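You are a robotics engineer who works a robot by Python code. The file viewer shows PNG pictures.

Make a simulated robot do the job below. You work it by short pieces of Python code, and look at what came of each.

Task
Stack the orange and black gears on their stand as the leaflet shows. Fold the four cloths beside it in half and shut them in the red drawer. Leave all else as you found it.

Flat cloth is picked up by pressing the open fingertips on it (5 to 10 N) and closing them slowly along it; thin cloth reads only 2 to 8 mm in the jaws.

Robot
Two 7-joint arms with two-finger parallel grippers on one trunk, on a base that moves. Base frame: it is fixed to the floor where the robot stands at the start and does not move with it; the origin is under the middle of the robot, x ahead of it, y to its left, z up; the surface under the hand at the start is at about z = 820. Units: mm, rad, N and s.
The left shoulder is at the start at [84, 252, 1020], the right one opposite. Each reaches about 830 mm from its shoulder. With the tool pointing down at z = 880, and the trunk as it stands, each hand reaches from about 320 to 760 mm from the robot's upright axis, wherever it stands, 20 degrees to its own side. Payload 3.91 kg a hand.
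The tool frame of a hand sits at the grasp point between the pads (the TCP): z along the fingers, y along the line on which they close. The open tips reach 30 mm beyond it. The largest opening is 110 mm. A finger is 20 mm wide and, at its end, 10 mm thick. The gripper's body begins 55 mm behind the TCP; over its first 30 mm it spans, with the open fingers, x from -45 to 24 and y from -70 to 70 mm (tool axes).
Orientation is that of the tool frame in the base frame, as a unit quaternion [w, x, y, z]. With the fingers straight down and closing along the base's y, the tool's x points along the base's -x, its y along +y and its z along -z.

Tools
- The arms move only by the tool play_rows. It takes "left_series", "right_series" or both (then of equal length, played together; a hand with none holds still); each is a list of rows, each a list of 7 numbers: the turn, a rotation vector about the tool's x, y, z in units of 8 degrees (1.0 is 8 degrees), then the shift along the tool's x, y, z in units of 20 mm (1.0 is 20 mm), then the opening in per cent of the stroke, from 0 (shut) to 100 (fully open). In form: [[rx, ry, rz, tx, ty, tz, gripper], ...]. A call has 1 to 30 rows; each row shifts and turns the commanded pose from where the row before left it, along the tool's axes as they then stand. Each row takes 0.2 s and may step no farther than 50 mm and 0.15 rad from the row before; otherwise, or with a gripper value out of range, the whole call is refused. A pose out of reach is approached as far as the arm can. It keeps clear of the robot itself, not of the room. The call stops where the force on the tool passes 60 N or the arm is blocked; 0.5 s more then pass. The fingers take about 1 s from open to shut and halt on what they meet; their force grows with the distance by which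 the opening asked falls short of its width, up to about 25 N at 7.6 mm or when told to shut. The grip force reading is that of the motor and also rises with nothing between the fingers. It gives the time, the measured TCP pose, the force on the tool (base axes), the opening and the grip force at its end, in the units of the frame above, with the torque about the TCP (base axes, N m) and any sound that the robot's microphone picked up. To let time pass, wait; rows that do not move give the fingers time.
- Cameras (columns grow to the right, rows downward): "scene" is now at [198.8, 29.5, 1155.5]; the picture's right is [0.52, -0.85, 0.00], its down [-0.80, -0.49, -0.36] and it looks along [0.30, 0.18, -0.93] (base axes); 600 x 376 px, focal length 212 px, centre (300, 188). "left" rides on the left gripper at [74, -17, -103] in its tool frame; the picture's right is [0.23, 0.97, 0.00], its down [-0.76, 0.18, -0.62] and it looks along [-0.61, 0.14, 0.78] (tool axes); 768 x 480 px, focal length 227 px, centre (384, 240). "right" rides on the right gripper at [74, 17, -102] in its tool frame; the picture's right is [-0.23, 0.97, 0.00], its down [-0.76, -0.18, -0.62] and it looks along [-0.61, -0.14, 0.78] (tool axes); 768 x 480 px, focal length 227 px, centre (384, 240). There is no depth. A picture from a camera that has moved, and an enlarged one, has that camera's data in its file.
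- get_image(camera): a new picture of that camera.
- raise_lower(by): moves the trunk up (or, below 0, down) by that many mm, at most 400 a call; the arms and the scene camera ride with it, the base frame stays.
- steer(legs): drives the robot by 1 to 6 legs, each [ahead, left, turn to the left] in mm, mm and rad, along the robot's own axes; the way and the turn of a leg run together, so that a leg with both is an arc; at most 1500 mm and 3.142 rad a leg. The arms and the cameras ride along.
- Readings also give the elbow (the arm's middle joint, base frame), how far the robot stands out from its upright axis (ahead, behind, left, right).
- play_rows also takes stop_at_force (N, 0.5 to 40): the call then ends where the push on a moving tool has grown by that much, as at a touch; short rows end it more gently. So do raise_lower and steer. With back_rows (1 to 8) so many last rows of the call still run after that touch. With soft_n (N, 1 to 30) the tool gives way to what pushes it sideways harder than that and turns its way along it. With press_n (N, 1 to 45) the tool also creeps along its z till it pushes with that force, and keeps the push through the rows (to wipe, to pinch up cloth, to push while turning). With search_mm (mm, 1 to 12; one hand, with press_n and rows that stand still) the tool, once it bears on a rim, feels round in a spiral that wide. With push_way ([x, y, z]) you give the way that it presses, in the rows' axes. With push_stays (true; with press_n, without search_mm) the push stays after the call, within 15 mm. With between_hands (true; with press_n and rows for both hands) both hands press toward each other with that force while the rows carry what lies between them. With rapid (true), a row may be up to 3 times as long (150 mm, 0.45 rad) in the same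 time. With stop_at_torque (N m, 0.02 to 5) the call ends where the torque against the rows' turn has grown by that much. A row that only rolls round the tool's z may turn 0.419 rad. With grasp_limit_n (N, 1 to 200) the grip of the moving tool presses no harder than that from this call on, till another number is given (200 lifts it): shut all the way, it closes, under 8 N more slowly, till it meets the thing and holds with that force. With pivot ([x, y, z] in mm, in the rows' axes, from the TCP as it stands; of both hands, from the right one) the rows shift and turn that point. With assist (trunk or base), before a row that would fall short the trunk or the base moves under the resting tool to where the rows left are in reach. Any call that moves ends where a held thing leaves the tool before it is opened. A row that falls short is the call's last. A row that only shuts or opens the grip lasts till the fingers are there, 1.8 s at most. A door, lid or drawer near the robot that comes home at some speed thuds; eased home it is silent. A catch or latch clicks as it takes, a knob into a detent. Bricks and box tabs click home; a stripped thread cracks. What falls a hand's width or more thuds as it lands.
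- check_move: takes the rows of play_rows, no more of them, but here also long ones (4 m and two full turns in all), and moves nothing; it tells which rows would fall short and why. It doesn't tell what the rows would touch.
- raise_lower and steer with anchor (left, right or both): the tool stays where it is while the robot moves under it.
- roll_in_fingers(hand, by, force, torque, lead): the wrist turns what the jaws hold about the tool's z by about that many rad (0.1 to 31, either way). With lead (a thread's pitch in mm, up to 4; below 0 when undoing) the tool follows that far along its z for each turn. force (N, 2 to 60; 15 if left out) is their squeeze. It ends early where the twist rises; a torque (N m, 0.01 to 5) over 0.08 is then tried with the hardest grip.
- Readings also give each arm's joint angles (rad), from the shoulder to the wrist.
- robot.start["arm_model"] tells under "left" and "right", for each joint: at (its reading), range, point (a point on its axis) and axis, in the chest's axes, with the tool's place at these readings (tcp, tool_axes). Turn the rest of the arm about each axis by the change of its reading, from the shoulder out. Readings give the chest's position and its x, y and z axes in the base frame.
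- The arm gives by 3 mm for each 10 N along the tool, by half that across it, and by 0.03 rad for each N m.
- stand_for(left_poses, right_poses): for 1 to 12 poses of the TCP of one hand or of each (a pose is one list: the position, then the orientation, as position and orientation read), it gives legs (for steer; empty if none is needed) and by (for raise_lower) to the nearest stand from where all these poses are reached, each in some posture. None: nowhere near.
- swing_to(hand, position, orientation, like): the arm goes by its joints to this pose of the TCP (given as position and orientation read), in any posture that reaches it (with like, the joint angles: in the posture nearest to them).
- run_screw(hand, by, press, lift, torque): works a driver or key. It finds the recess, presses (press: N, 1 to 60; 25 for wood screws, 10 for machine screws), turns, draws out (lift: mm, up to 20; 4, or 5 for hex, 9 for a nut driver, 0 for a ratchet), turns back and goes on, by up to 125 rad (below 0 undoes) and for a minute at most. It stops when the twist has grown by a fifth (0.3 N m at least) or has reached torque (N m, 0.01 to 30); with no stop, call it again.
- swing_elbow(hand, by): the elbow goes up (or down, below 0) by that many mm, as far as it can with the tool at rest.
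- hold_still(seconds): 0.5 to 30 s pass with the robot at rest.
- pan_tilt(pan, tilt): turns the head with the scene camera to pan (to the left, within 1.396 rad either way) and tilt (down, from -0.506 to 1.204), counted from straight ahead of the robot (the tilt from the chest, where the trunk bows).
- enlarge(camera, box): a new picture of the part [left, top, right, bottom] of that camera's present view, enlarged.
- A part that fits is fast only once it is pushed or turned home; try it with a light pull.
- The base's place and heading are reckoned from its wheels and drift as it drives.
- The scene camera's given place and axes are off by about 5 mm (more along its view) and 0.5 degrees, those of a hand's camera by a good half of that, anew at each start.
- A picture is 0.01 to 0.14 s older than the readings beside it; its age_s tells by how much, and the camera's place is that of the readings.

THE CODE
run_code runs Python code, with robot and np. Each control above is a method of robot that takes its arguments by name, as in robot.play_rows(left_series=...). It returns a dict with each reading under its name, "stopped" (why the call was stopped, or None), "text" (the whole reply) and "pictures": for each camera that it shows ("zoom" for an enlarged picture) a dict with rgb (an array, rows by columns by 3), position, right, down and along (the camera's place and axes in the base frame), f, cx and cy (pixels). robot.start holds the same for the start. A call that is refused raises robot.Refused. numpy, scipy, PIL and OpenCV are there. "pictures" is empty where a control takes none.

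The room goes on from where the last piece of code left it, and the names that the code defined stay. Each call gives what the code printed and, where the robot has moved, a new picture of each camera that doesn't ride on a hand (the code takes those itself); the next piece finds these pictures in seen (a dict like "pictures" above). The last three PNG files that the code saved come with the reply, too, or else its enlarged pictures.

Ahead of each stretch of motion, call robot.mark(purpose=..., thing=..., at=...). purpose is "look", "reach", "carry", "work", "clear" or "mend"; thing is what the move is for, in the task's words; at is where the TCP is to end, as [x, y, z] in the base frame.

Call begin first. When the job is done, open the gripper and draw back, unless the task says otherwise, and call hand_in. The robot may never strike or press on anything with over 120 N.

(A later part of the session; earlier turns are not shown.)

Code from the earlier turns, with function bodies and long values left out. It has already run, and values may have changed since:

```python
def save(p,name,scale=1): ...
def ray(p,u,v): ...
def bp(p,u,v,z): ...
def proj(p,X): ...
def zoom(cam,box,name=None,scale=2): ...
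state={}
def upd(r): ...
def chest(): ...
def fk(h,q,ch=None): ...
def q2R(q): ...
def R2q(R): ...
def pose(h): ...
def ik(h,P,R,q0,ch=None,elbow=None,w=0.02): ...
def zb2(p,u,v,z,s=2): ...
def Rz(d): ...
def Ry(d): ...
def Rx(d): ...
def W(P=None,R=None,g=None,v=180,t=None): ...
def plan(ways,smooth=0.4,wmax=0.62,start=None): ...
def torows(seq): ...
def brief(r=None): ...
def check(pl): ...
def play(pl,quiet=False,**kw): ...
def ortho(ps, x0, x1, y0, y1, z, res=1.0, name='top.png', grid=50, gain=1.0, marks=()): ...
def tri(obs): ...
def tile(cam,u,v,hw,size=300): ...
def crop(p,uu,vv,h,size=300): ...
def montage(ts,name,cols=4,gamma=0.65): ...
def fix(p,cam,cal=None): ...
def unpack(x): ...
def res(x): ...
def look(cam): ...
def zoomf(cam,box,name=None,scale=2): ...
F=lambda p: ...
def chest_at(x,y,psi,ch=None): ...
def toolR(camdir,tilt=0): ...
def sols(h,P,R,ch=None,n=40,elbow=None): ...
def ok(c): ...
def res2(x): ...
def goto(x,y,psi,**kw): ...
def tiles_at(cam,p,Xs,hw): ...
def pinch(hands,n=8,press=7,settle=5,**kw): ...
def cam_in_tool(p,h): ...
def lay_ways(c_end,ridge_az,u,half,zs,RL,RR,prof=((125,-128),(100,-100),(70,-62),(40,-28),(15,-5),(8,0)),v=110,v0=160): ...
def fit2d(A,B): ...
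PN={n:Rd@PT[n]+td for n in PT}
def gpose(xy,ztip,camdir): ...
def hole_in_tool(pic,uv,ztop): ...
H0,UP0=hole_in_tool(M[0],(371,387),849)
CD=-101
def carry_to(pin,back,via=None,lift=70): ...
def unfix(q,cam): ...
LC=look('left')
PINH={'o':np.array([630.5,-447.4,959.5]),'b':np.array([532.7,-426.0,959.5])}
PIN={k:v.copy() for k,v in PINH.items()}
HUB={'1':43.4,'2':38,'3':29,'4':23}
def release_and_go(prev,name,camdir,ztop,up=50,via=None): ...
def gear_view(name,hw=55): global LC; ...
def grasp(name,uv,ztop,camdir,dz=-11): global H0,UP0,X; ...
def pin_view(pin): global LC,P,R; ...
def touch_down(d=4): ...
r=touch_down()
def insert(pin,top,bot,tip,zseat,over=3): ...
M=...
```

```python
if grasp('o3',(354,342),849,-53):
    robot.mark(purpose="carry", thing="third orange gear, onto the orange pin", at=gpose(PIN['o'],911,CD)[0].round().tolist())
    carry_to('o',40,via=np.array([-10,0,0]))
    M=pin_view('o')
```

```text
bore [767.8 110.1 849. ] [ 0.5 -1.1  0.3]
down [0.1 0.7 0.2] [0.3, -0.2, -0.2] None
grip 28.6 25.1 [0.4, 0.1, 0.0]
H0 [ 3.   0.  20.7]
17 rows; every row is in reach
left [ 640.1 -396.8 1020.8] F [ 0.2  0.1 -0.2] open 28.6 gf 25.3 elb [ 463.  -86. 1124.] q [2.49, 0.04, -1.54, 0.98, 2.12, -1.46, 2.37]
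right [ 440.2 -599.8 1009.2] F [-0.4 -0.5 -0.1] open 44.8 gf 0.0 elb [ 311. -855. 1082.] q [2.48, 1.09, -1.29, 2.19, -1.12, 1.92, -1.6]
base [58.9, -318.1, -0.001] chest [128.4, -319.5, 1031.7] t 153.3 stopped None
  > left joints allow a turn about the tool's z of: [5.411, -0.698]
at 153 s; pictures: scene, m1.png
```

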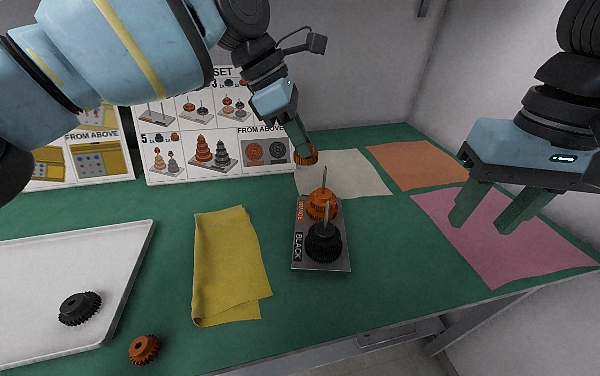

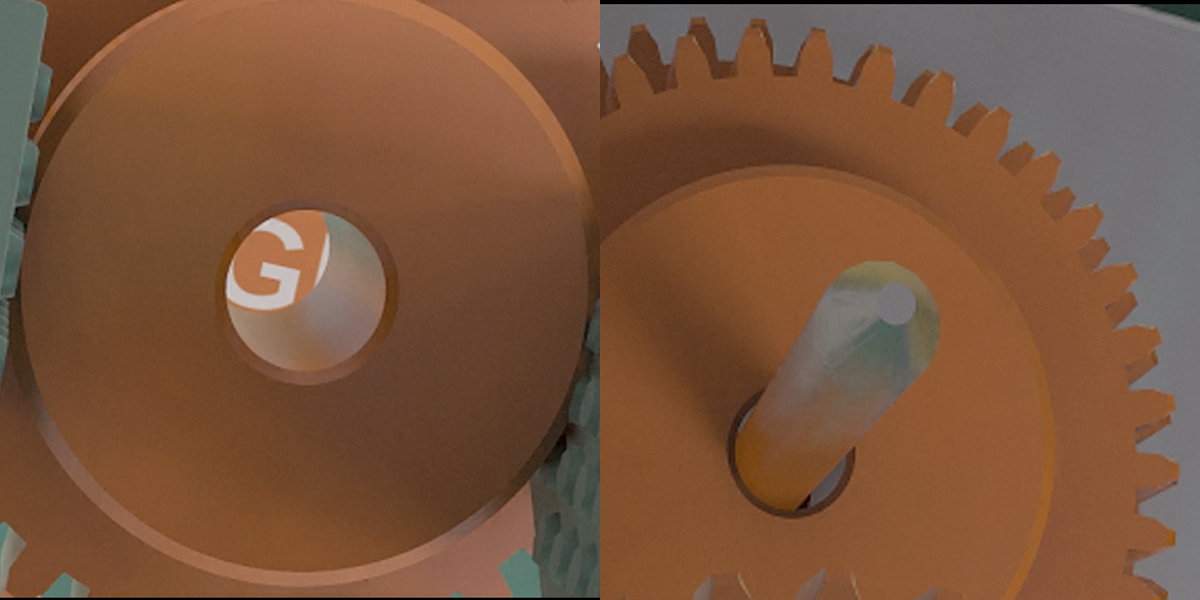

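```python
if insert('o',(306,290),(262,244),(897,304),920): M=release_and_go('o3','b3',-78,852)
```

```text
tilt deg [ 0.5 -0.5] tip [ 630.6 -447.2  959.5] [0.1 0.2 0. ]
stopped None
rest to seat [ 0.   0.2 -0.7] dF [ 0.  -0.5  4.5] [0.07, -0.01, 0.0]
13 rows; every row is in reach
left [482.8  -7.6 920.7] F [ 0.3 -0.2  0.1] open 47.9 gf 0.0 elb [ 224.9  256.1 1037.9] q [2.42, 1.42, -1.59, 2.15, 1.98, -1.37, 2.52]
right [ 440.2 -600.  1009.2] F [ 0.  -0.8 -0.1] open 44.8 gf 0.1 elb [ 311.  -854.8 1081.2] q [2.48, 1.09, -1.29, 2.19, -1.11, 1.92, -1.6]
base [59.0, -318.2, -0.001] chest [128.7, -319.6, 1031.1] t 163.8 stopped None
  > left joints allow a turn about the tool's z of: [5.411, -0.349]
at 164 s; pictures: scene, m0.png, m1.png
```

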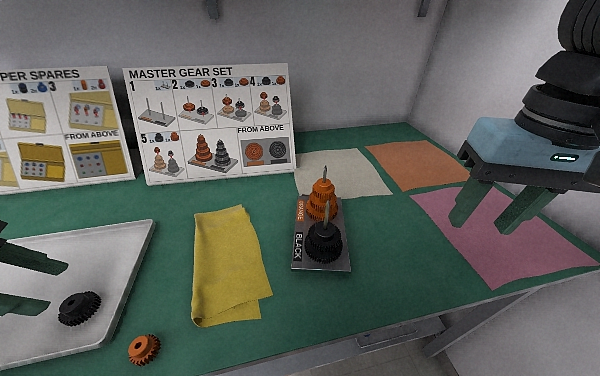

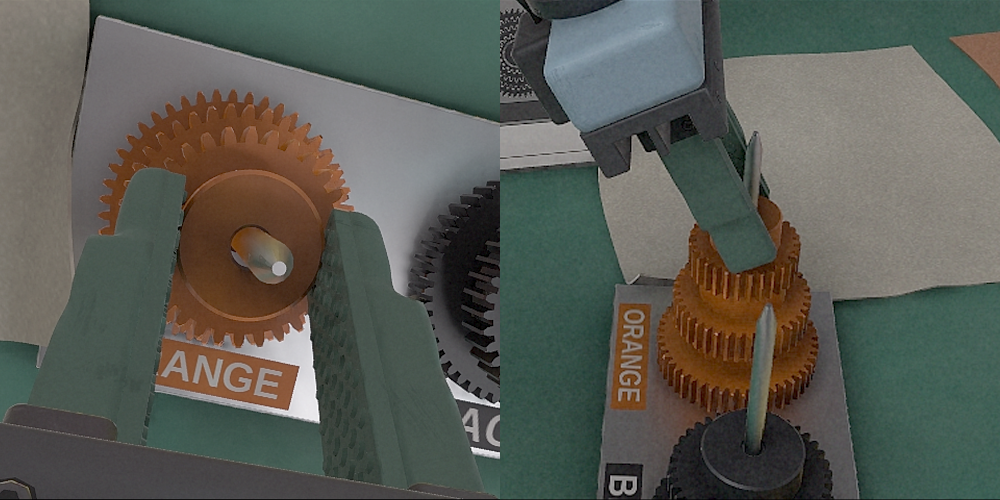

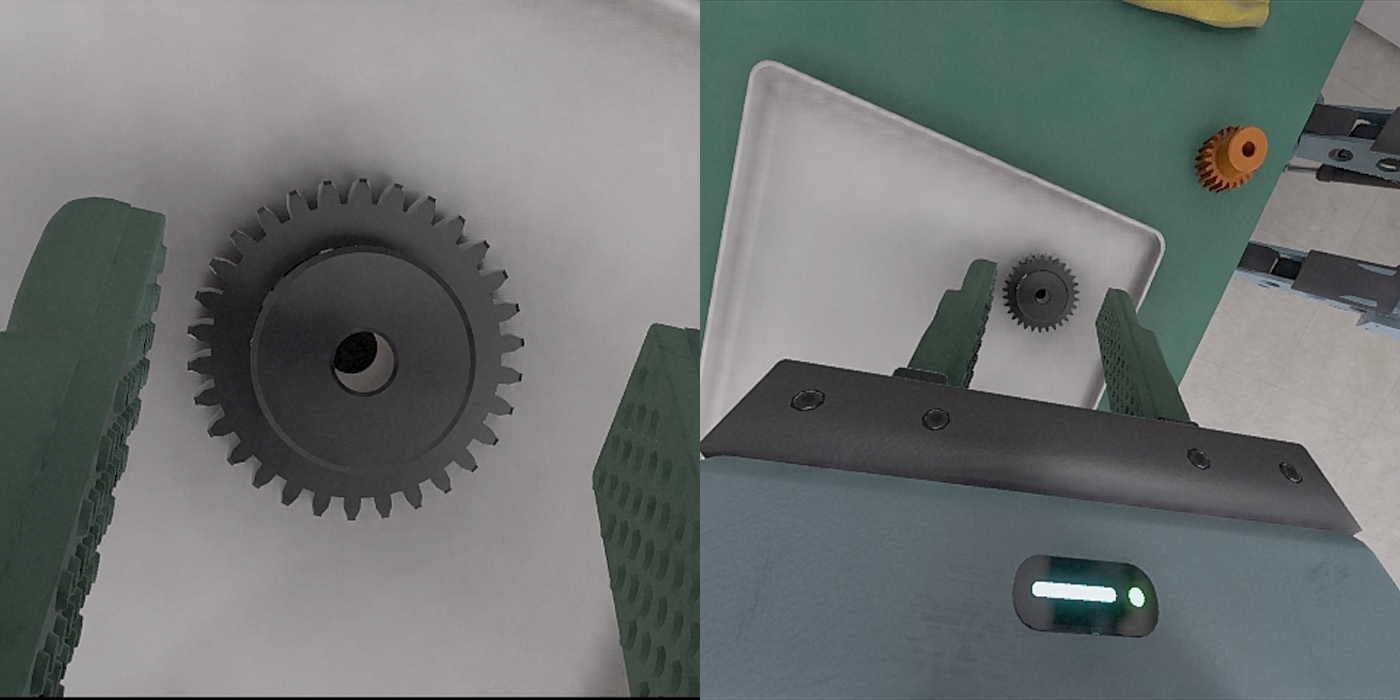

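```python
if grasp('b3',(364,362),852,-78):
    robot.mark(purpose="carry", thing="third black gear, onto the black pin", at=gpose(PIN['b'],911,CD)[0].round().tolist())
    carry_to('b',40,via=np.array([15,0,0]))
    M=pin_view('b')
for cdd in(-100,-115,-130):
    Pq,Rq=gpose(PN['o4'],838,cdd); qq,e,pts=ik('left',Pq,Rq,state['left_joint angles']); print(cdd,round(e,1),qq.round(2).tolist(),pts[3])
```

```text
bore [483.6 -17.6 852. ] [-2.3  0.7  0. ]
down [ 0.4  0.3 -0. ] [0.1, -0.4, -0.2] None
grip 29.1 25.6 [0.4, -0.2, 0.0]
H0 [ 2.8  0.  20.1]
14 rows; every row is in reach
left [ 542.4 -376.2 1020.1] F [ 0.1  0.  -0.3] open 29.1 gf 25.1 elb [ 453.2  -10.9 1139. ] q [2.54, 0.26, -1.53, 1.54, 2.11, -1.32, 2.68]
right [ 440.2 -600.  1009.1] F [ 0.1 -0.6  0. ] open 44.8 gf 0.0 elb [ 311.  -854.8 1081.2] q [2.47, 1.09, -1.28, 2.19, -1.12, 1.92, -1.6]
base [58.9, -318.1, -0.001] chest [128.7, -319.7, 1031.4] t 169.1 stopped None
  > left joints allow a turn about the tool's z of: [5.76, -0.698]
-100 0.0 [2.36, 1.18, -1.7, 2.42, 1.87, -1.17, 2.58] [ 298.4  228.6 1044.2]
-115 0.0 [2.33, 1.13, -1.68, 2.34, 1.97, -1.25, 2.29] [ 315.9  219.  1043.7]
-130 0.0 [2.31, 1.05, -1.66, 2.27, 2.03, -1.34, 2.04] [ 335.9  206.3 1042.3]
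at 169 s; pictures: scene, m1.png
```

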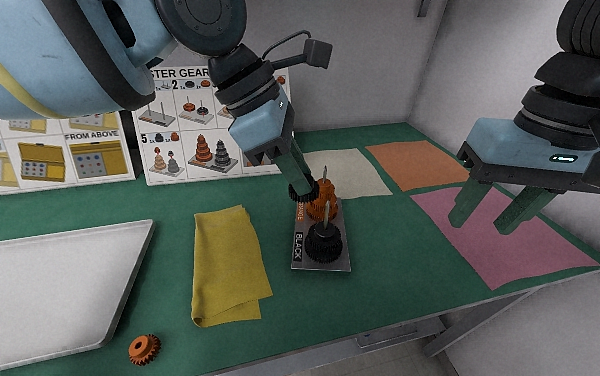

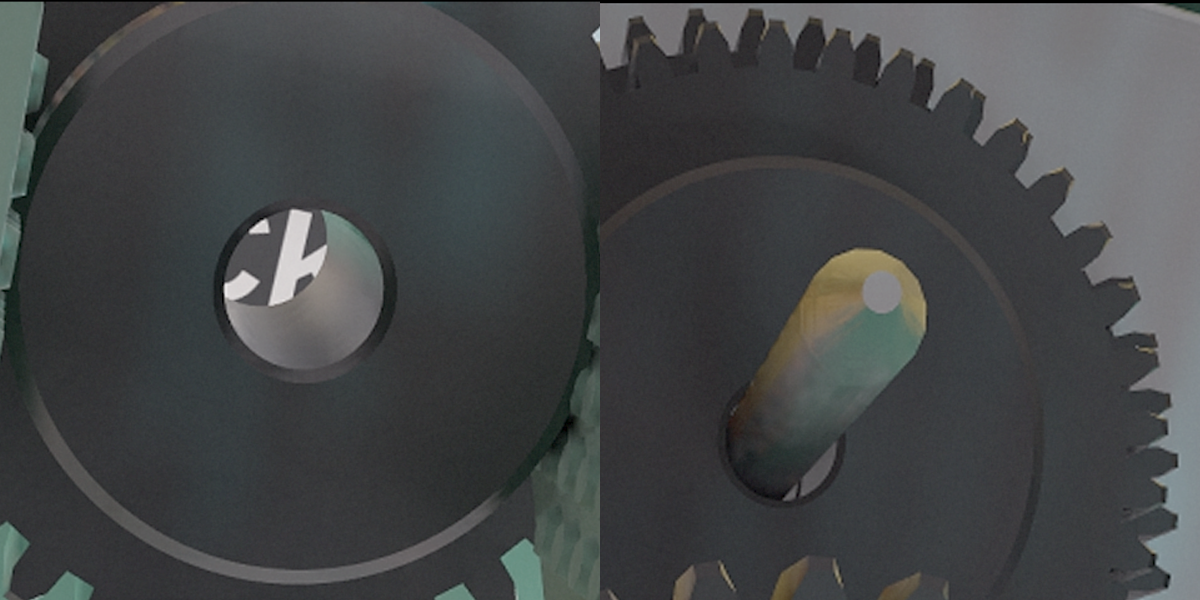

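```python
PN['o4'][:2]+=[-2,1]
if insert('b',(304,288),(260,239),(882,292),920): M=release_and_go('b3','o4',-112,849)
```

```text
tilt deg [ 0.4 -0.3] tip [ 533.6 -426.3  959.5] [ 0.9 -0.3  0. ]
stopped None
rest to seat [ 0.4 -0.3 -1.3] dF [ 0.4 -0.5  4.2] [0.0, 0.07, -0.02]
10 rows; every row is in reach
left [ 414.7 -129.9  917.6] F [-0.2 -0.2 -0.1] open 45.1 gf 0.0 elb [ 311.1  221.  1053.1] q [2.37, 1.14, -1.53, 2.34, 2.07, -1.34, 2.38]
right [ 440.2 -600.1 1009.2] F [-0.3 -0.6 -0.2] open 44.8 gf 0.0 elb [ 311.1 -854.8 1081.1] q [2.47, 1.09, -1.28, 2.19, -1.12, 1.92, -1.6]
base [59.0, -318.2, -0.001] chest [128.6, -319.6, 1032.0] t 179.2 stopped None
  > left joints allow a turn about the tool's z of: [5.585, -0.698]
at 179 s; pictures: scene, m0.png, m1.png
```

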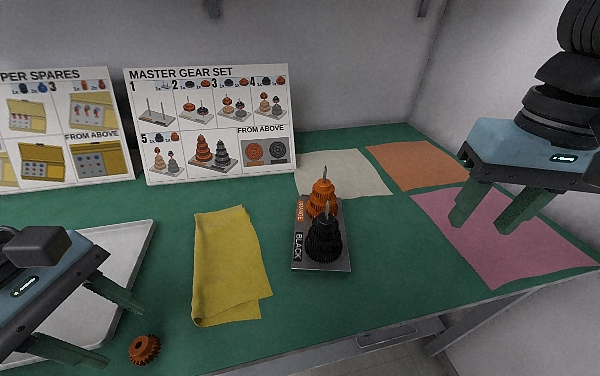

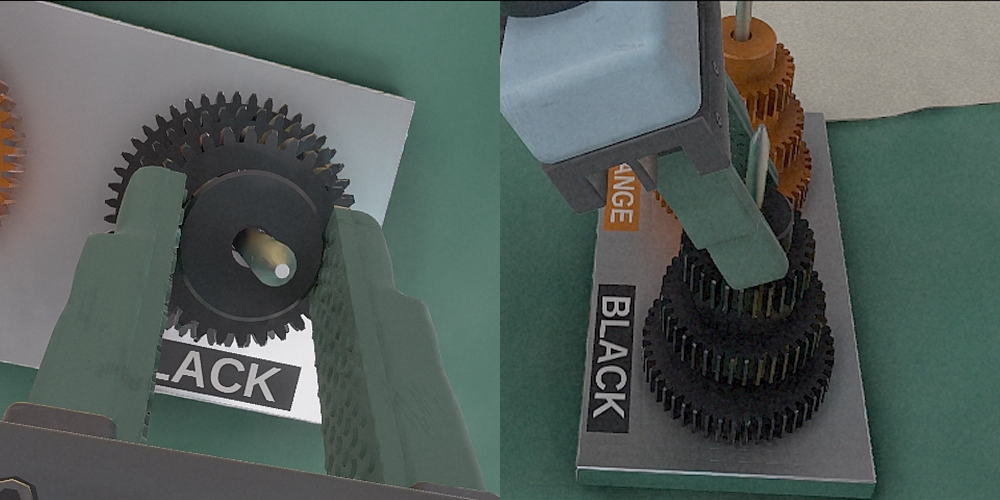

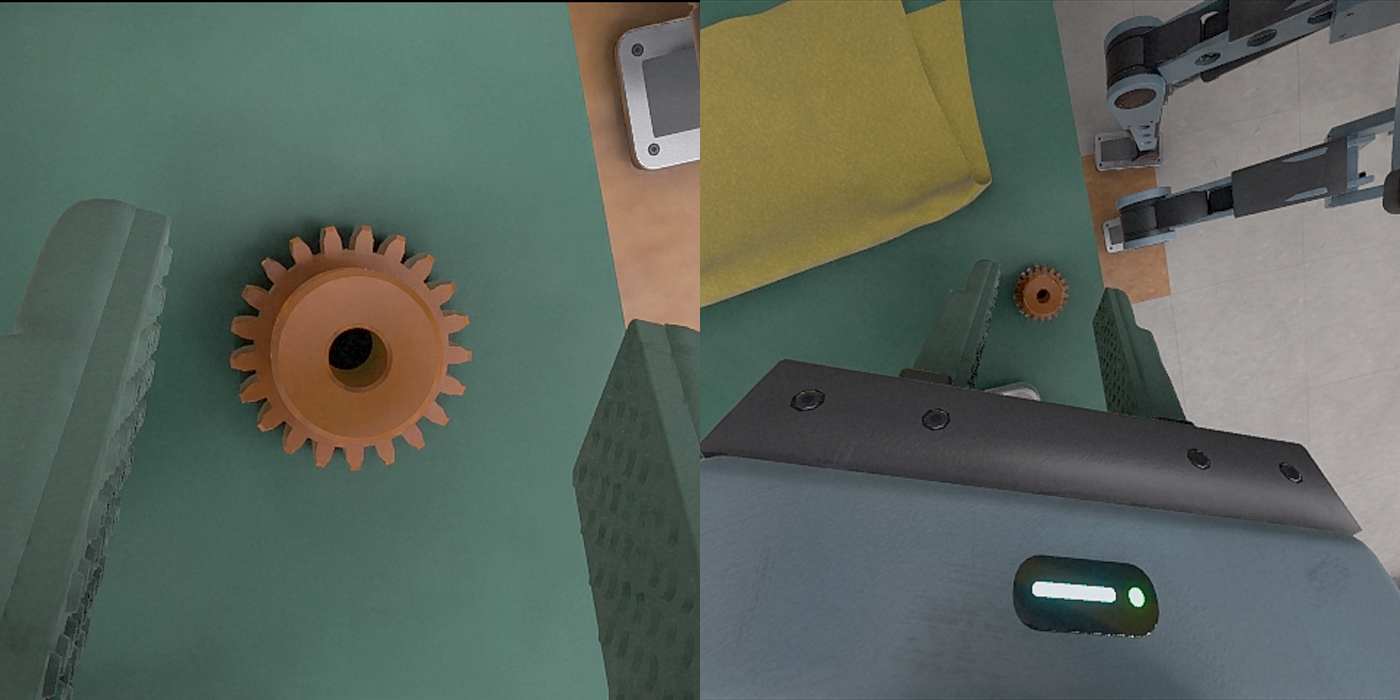

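```python
ZK=zoomf('left',[400,0,768,230],'legs.png',1.5)
if grasp('o4',(360,358),849,-112):
    robot.mark(purpose="carry", thing="smallest orange gear, onto the orange pin", at=gpose(PIN['o'],941,CD)[0].round().tolist())
    carry_to('o',34,via=np.array([20,0,0]))
    M=pin_view('o')
```

```text
bore [ 409.3 -138.8  849. ] [-1.1  1.2  0.2]
down [0.1 0.3 0.3] [-0.2, -0.3, -0.3] None
grip 21.8 24.9 [-0.1, 0.0, 0.2]
H0 [ 3.   0.  20.3]
13 rows; every row is in reach
left [ 637.5 -404.2 1020.6] F [-0.2 -0.2 -0.1] open 21.8 gf 24.7 elb [ 463.9  -93.2 1120. ] q [2.48, 0.02, -1.51, 0.97, 2.09, -1.47, 2.38]
right [ 440.3 -599.8 1009.2] F [-0.4 -0.7 -0.2] open 44.8 gf 0.0 elb [ 310.9 -854.  1080.2] q [2.48, 1.09, -1.28, 2.19, -1.11, 1.92, -1.6]
base [58.9, -318.1, -0.001] chest [128.7, -319.4, 1030.7] t 184.1 stopped None
  > left joints allow a turn about the tool's z of: [5.411, -0.698]
at 184 s; pictures: scene, legs.png, m1.png
```

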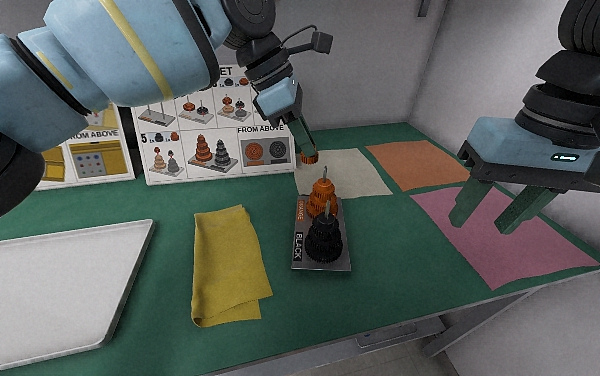

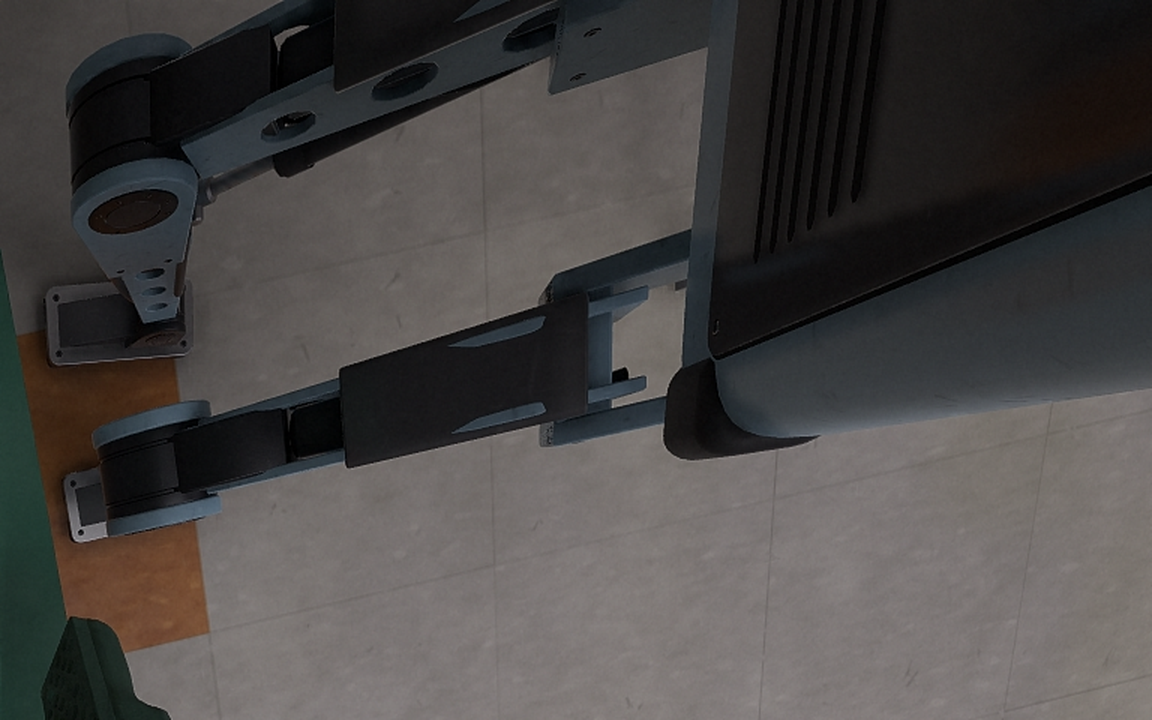

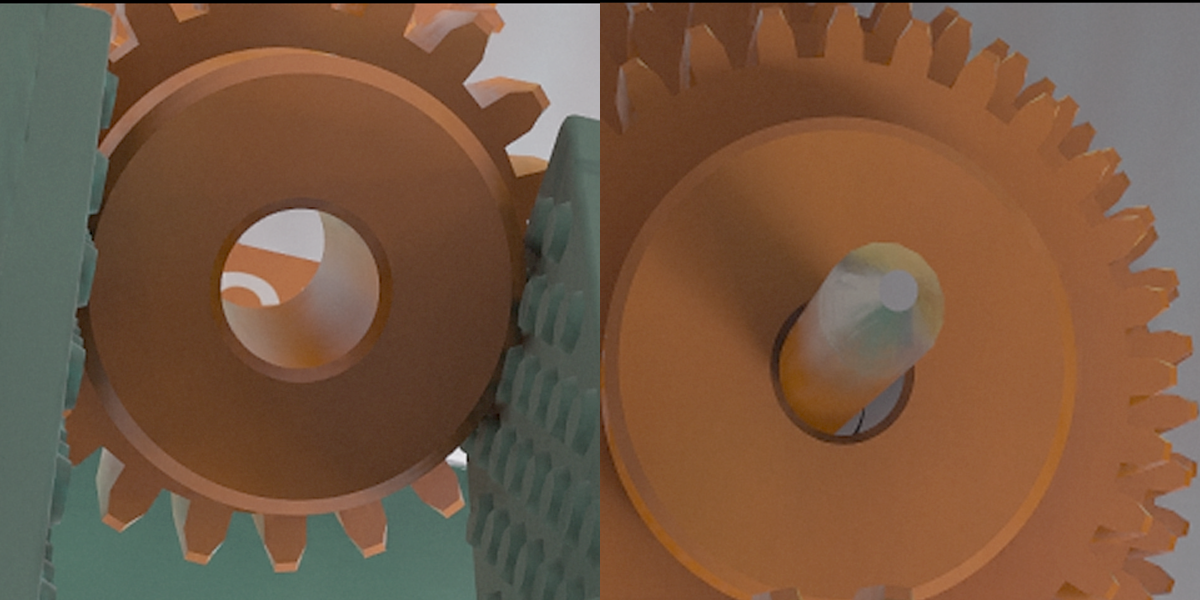

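```python
HUB['4']=22
if insert('o',(300,289),(258,240),(898,290),950): M=release_and_go('o4','b4',-40,849,via=np.array([10,0,0]))
```

```text
tilt deg [ 0.7 -0.3] tip [ 630.6 -447.9  959.5] [ 0.1 -0.5  0. ]
stopped None
rest to seat [-0.1 -0.2 -0.6] dF [ 0.5 -0.7  4.3] [0.02, -0.06, 0.02]
20 rows; every row is in reach
left [362.7 258.9 916.7] F [ 0.1 -0.4 -0.4] open 40.9 gf 0.0 elb [ 23.3 240.1 976.9] q [2.51, 2.06, -1.53, 1.93, 1.86, -1.64, 2.37]
right [ 440.3 -599.9 1009.2] F [ 0.  -1.1 -0.5] open 44.8 gf 0.0 elb [ 311.2 -855.1 1081.2] q [2.48, 1.09, -1.29, 2.19, -1.11, 1.92, -1.6]
base [59.0, -318.1, -0.001] chest [128.6, -319.5, 1031.1] t 195.0 stopped None
  > left joints allow a turn about the tool's z of: [5.411, -0.698]
at 195 s; pictures: scene, m0.png, m1.png
```

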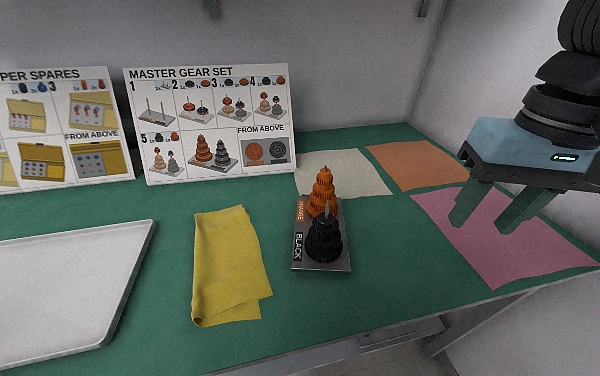

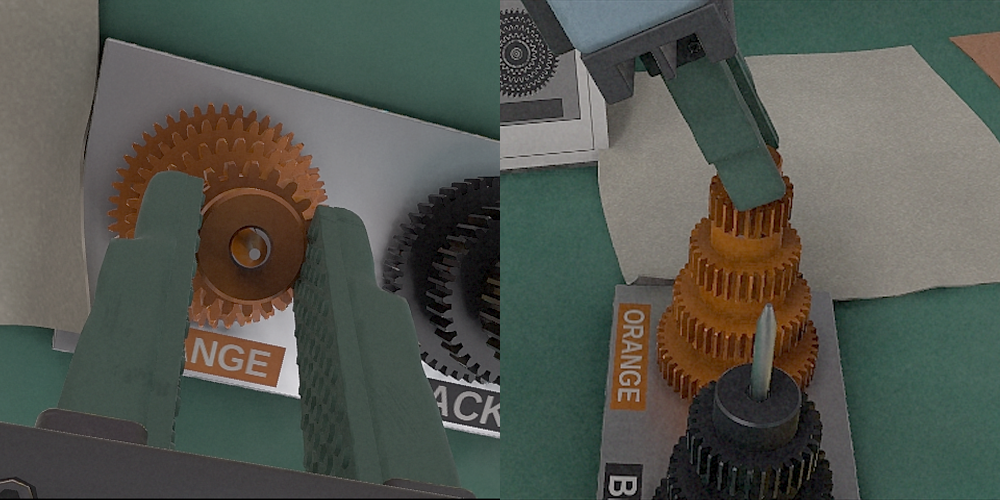

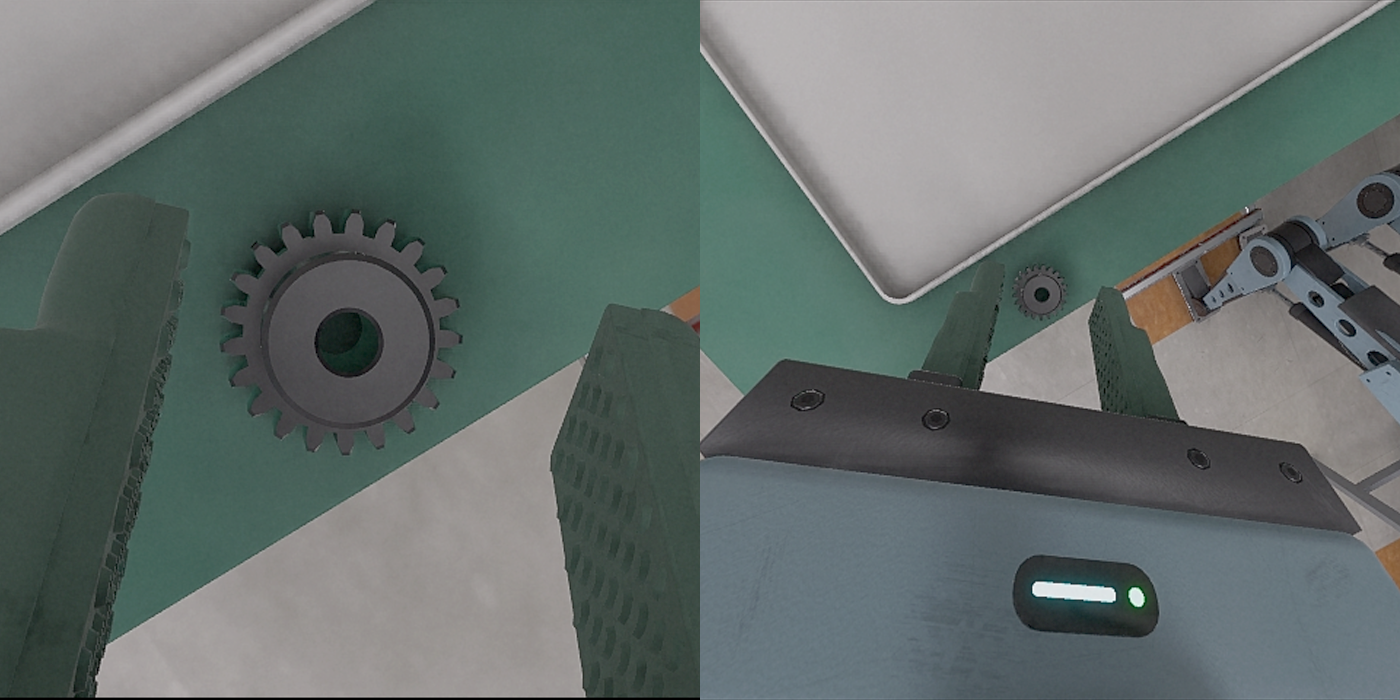

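```python
ZH=zoomf('left',[400,100,768,400],'legs.png',1.5); LCb4=LC
if grasp('b4',(349,342),849,-40):
    robot.mark(purpose="carry", thing="smallest black gear, onto the black pin", at=gpose(PIN['b'],941,CD)[0].round().tolist())
    carry_to('b',34,via=np.array([45,0,0]))
    M=pin_view('b'); save(LC,'left.png',1.5)
```

```text
bore [370.4 251.7 849. ] [ 1.  -0.4  0.3]
down [-0.1 -0.2  0.2] [0.3, -0.1, -0.3] None
grip 21.6 24.9 [0.3, -0.1, -0.5]
H0 [ 2.5  0.  20.3]
20 rows; every row is in reach
left [ 539.9 -381.8 1022.2] F [ 0.1 -0.1 -0.6] open 21.6 gf 25.2 elb [ 458.2  -17.  1128. ] q [2.5, 0.25, -1.47, 1.53, 2.07, -1.36, 2.71]
right [ 440.2 -599.8 1009.3] F [-0.2 -0.9  0.1] open 44.8 gf 0.0 elb [ 311.2 -855.1 1081.2] q [2.48, 1.09, -1.29, 2.19, -1.11, 1.92, -1.6]
base [58.9, -318.1, -0.001] chest [128.7, -319.4, 1030.9] t 201.3 stopped None
  > left joints allow a turn about the tool's z of: [5.76, -0.698]
at 201 s; pictures: scene, legs.png, m1.png, left.png
```

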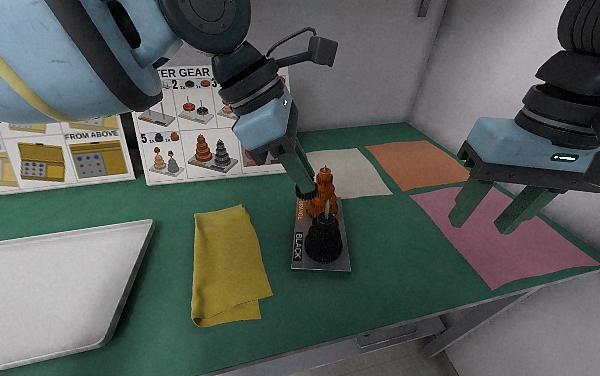

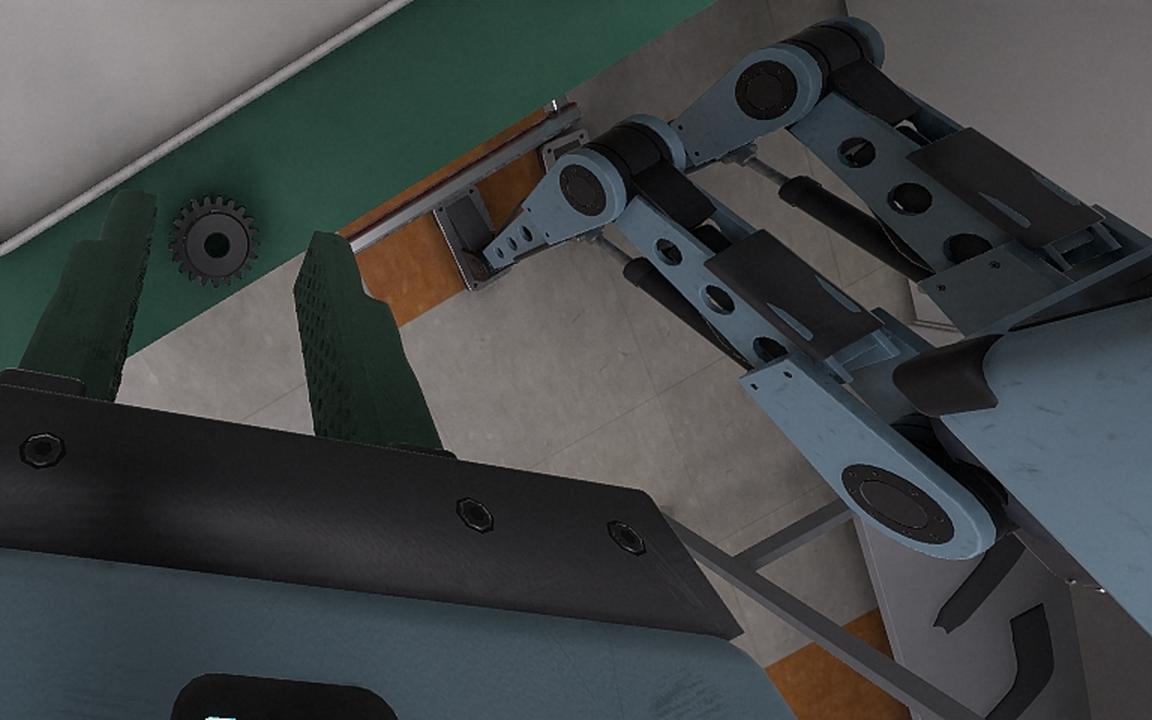

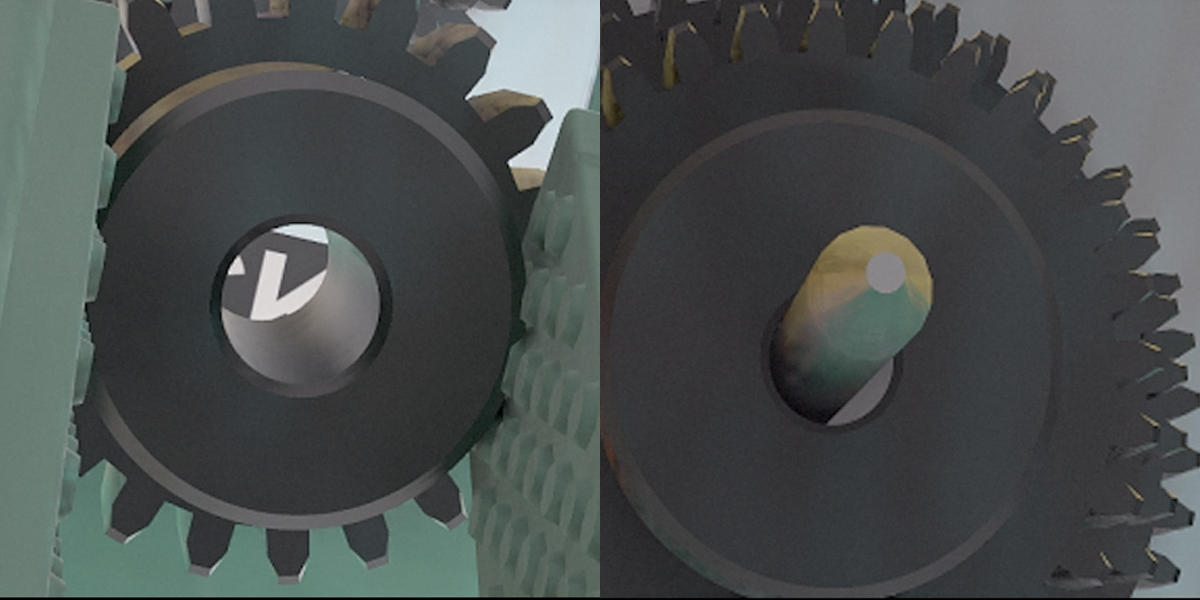

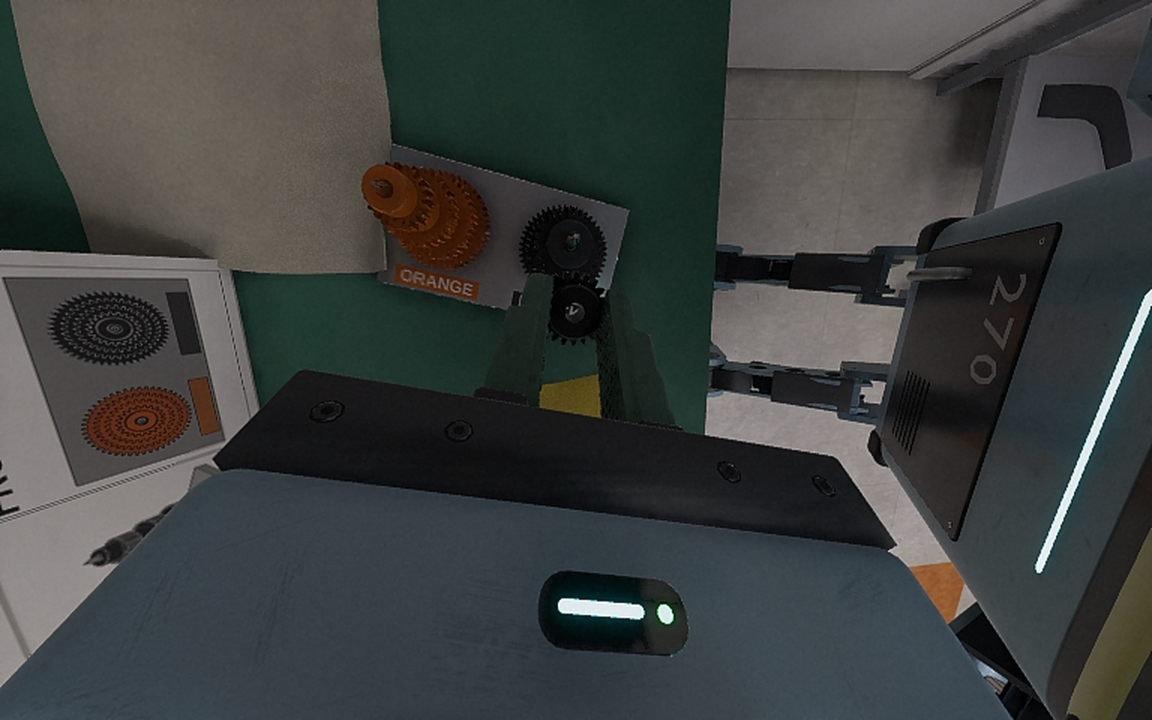

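```python
ZR=zoomf('left',[470,0,768,190],'rack.png',1.5); LCp=LC
done=insert('b',(300,304),(261,254),(885,272),950); print(done)
for uv in [(910,77),(935,95),(730,68),(1000,80)]: print('floor',bp(LCp,uv[0]/1.5,uv[1]/1.5,0))
print('L knee',tri([(ZH,582/1.5,189/1.5),(ZK,160/1.5,520/1.5)]),'R knee inner',tri([(ZH,765/1.5,91/1.5),(ZK,133/1.5,210/1.5)]))
print('L hip plate corner',tri([(ZH,742/1.5,378/1.5),(ZK,542/1.5,444/1.5)]))
print('foot',bp(ZK,72/1.5,541/1.5,15),bp(ZK,66/1.5,477/1.5,15),bp(ZK,47/1.5,289/1.5,15),bp(ZK,190/1.5,284/1.5,15))
print('trunk corner',tri([(ZH,905/1.5,385/1.5),(ZK,672/1.5,445/1.5)]))
for uv in [(665,512),(745,575),(765,668),(880,608)]: print('rack',bp(ZH,uv[0]/1.5,uv[1]/1.5,0))
```

```text
tilt deg [ 1.  -0.2] tip [ 533.5 -427.4  959.5] [ 0.8 -1.4  0. ]
stopped None
rest to seat [-0.   0.3 -1.5] dF [0.1 0.2 3.5] [0.03, 0.01, -0.02]
True
floor [ -609.4 -1030.9     0. ]
floor [-710.3 -987.6    0. ]
floor [  -15.3 -1018.      0. ]
floor [ -929.9 -1042.      0. ]
L knee (array([ 181.5, -159.6,  432.2]), [1.4, 1.4]) R knee inner (array([ 182.3, -384.7,  438.3]), [1.3, 1.3])
L hip plate corner (array([ -34. , -163.4,  563.9]), [1.3, 1.3])
foot [ 149.4 -154.4   15. ] [ 146.5 -239.9   15. ] [ 140.7 -471.4   15. ] [ -49.6 -450.    15. ]
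trunk corner (array([  25.9, -150.3,  704.9]), [5.7, 5.7])
rack [-776.3 -405.1    0. ]
rack [-1067.1  -541.9     0. ]
rack [-1391.2  -520.9     0. ]
rack [-1385.1  -854.9     0. ]
at 205 s; pictures: scene, rack.png, m0.png
```

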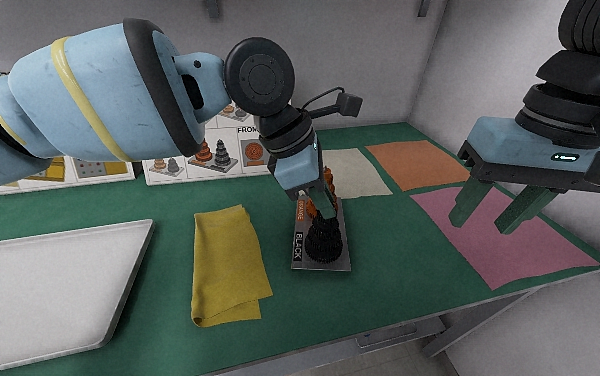

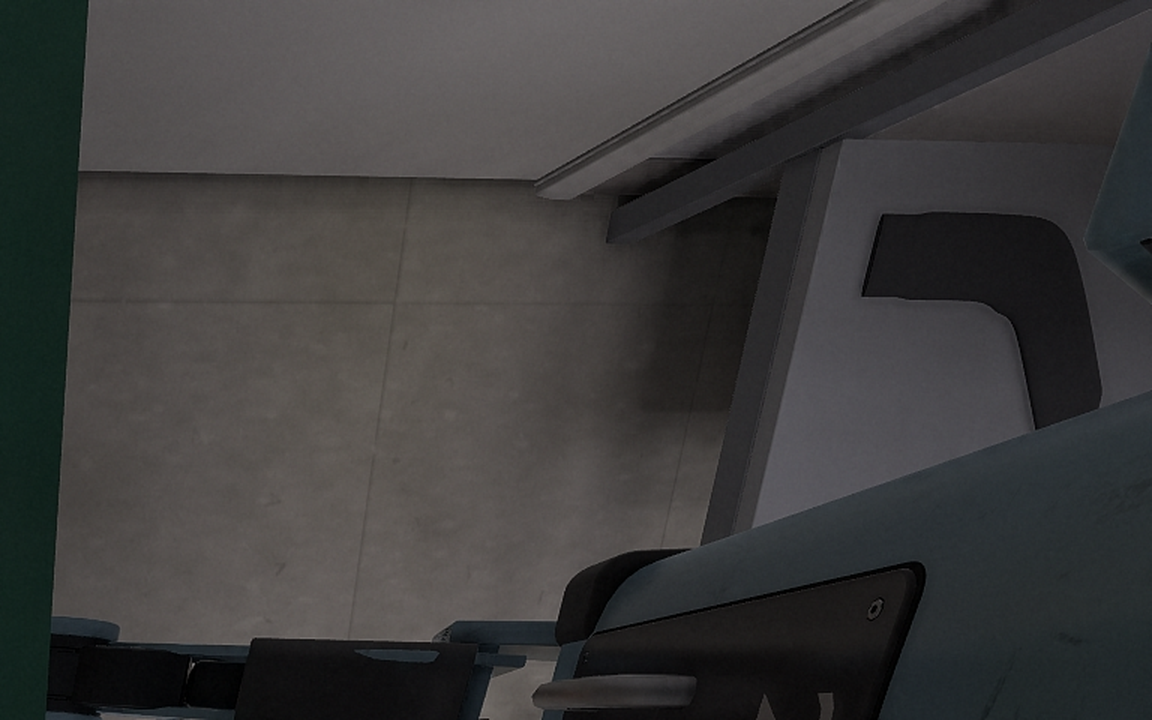

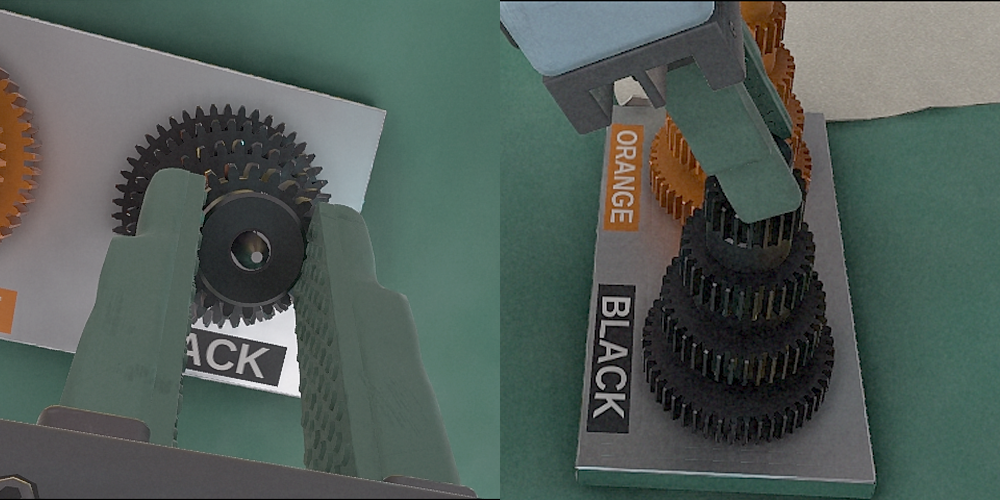

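```python
P0,R0=pose('left')
robot.mark(purpose="clear", thing="smallest black gear on its pin", at=(P0-45*R0[:,2]).round().tolist())
r=play(plan({'left':[W(P0+[0,0,0.5],R0,35,t=0.4),W(P0+[0,0,1],R0,35,t=0.2),W(P0-40*R0[:,2],R0,35,v=110)]},smooth=0.2),quiet=True)
TA=3.4   # the table's turn in the present frame, degrees
def handleR(az,tilt=45):
    d=np.array([np.cos(np.radians(az)),np.sin(np.radians(az)),0]); z=d*np.sin(np.radians(tilt))+np.array([0,0,-np.cos(np.radians(tilt))]); x=np.array([d[1],-d[0],0])
    return np.array([x,np.cross(z,x),z]).T
def rob(p,psi_extra=0):
    bx,by,bh=state['robot x, y, heading']; return Rz(np.degrees(bh))@np.array(p,float)+[bx,by,0]
robot.mark(purpose="reach", thing="handle of the red drawer", at=[322,115,735])
pl=plan({'left':[W([545,-300,1010],R0,35),W(rob([520,210,980]),handleR(TA-60,35),36)],'right':[W([435,-595,1050]),W([420,-580,1070])]})
if ok(check(pl)): play(pl)
zoom('scene',[230,70,400,280],'z1.png')
```

```text
13 rows; every row is in reach
left [ 579.7 -108.9  980.1] F [-1.1 -0.6  0.4] open 38.6 gf 0.0 elb [ 331.1  208.9 1048.9] q [2.3, 1.07, -1.35, 2.01, 1.78, -1.23, 1.56]
right [ 419.5 -580.1 1070.5] F [-0.7 -0.7  0.2] open 44.8 gf 0.0 elb [ 326.  -835.8 1114. ] q [2.6, 0.99, -1.22, 2.12, -0.95, 2.01, -1.48]
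base [59.0, -318.2, -0.001] chest [128.7, -319.8, 1031.0] t 210.5 stopped None
  > left joints allow a turn about the tool's z of: [4.538, -1.396]
  > right joints allow a turn about the tool's z of: [4.538, -1.396]
at 210 s; pictures: scene, z1.png
```

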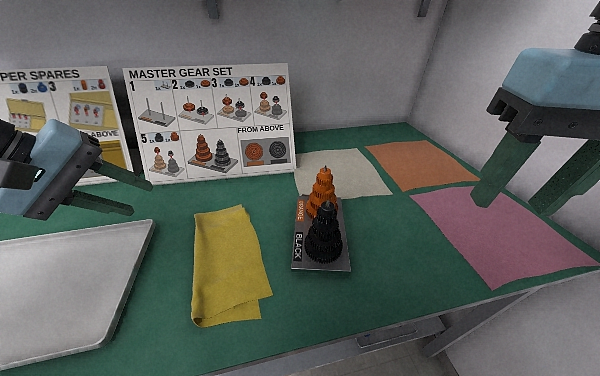

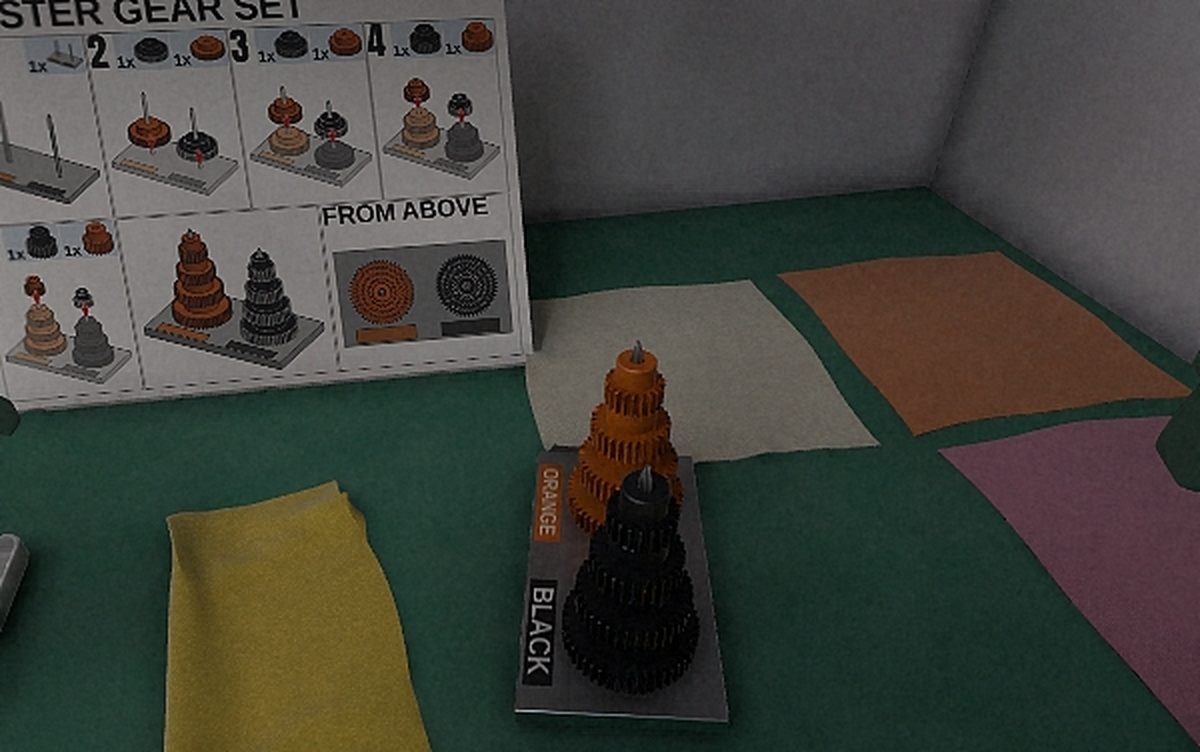

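```python
goto(80,-450,60)
S9=look('scene'); save(S9,'scene.png',2); LC=look('left'); save(LC,'left.png',1.5)
```

```text
left [165.4 100.9 979.8] F [-0.2 -0.9  0.4] open 38.6 gf 0.0 elb [-236.    53.9 1049.1] q [2.3, 1.07, -1.35, 2.01, 1.78, -1.23, 1.56]
right [ 484.6 -280.2 1070.5] F [ 0.8 -1.  -0.1] open 44.8 gf 0.0 elb [ 655.  -493.  1112.9] q [2.6, 0.99, -1.22, 2.12, -0.95, 2.01, -1.48]
base [74.2, -450.5, 1.02] chest [111.0, -393.5, 1031.1] t 213.5 stopped None
[550.0, 320.0, 600.0, 590.0]
at 214 s; pictures: scene, scene.png, left.png
```

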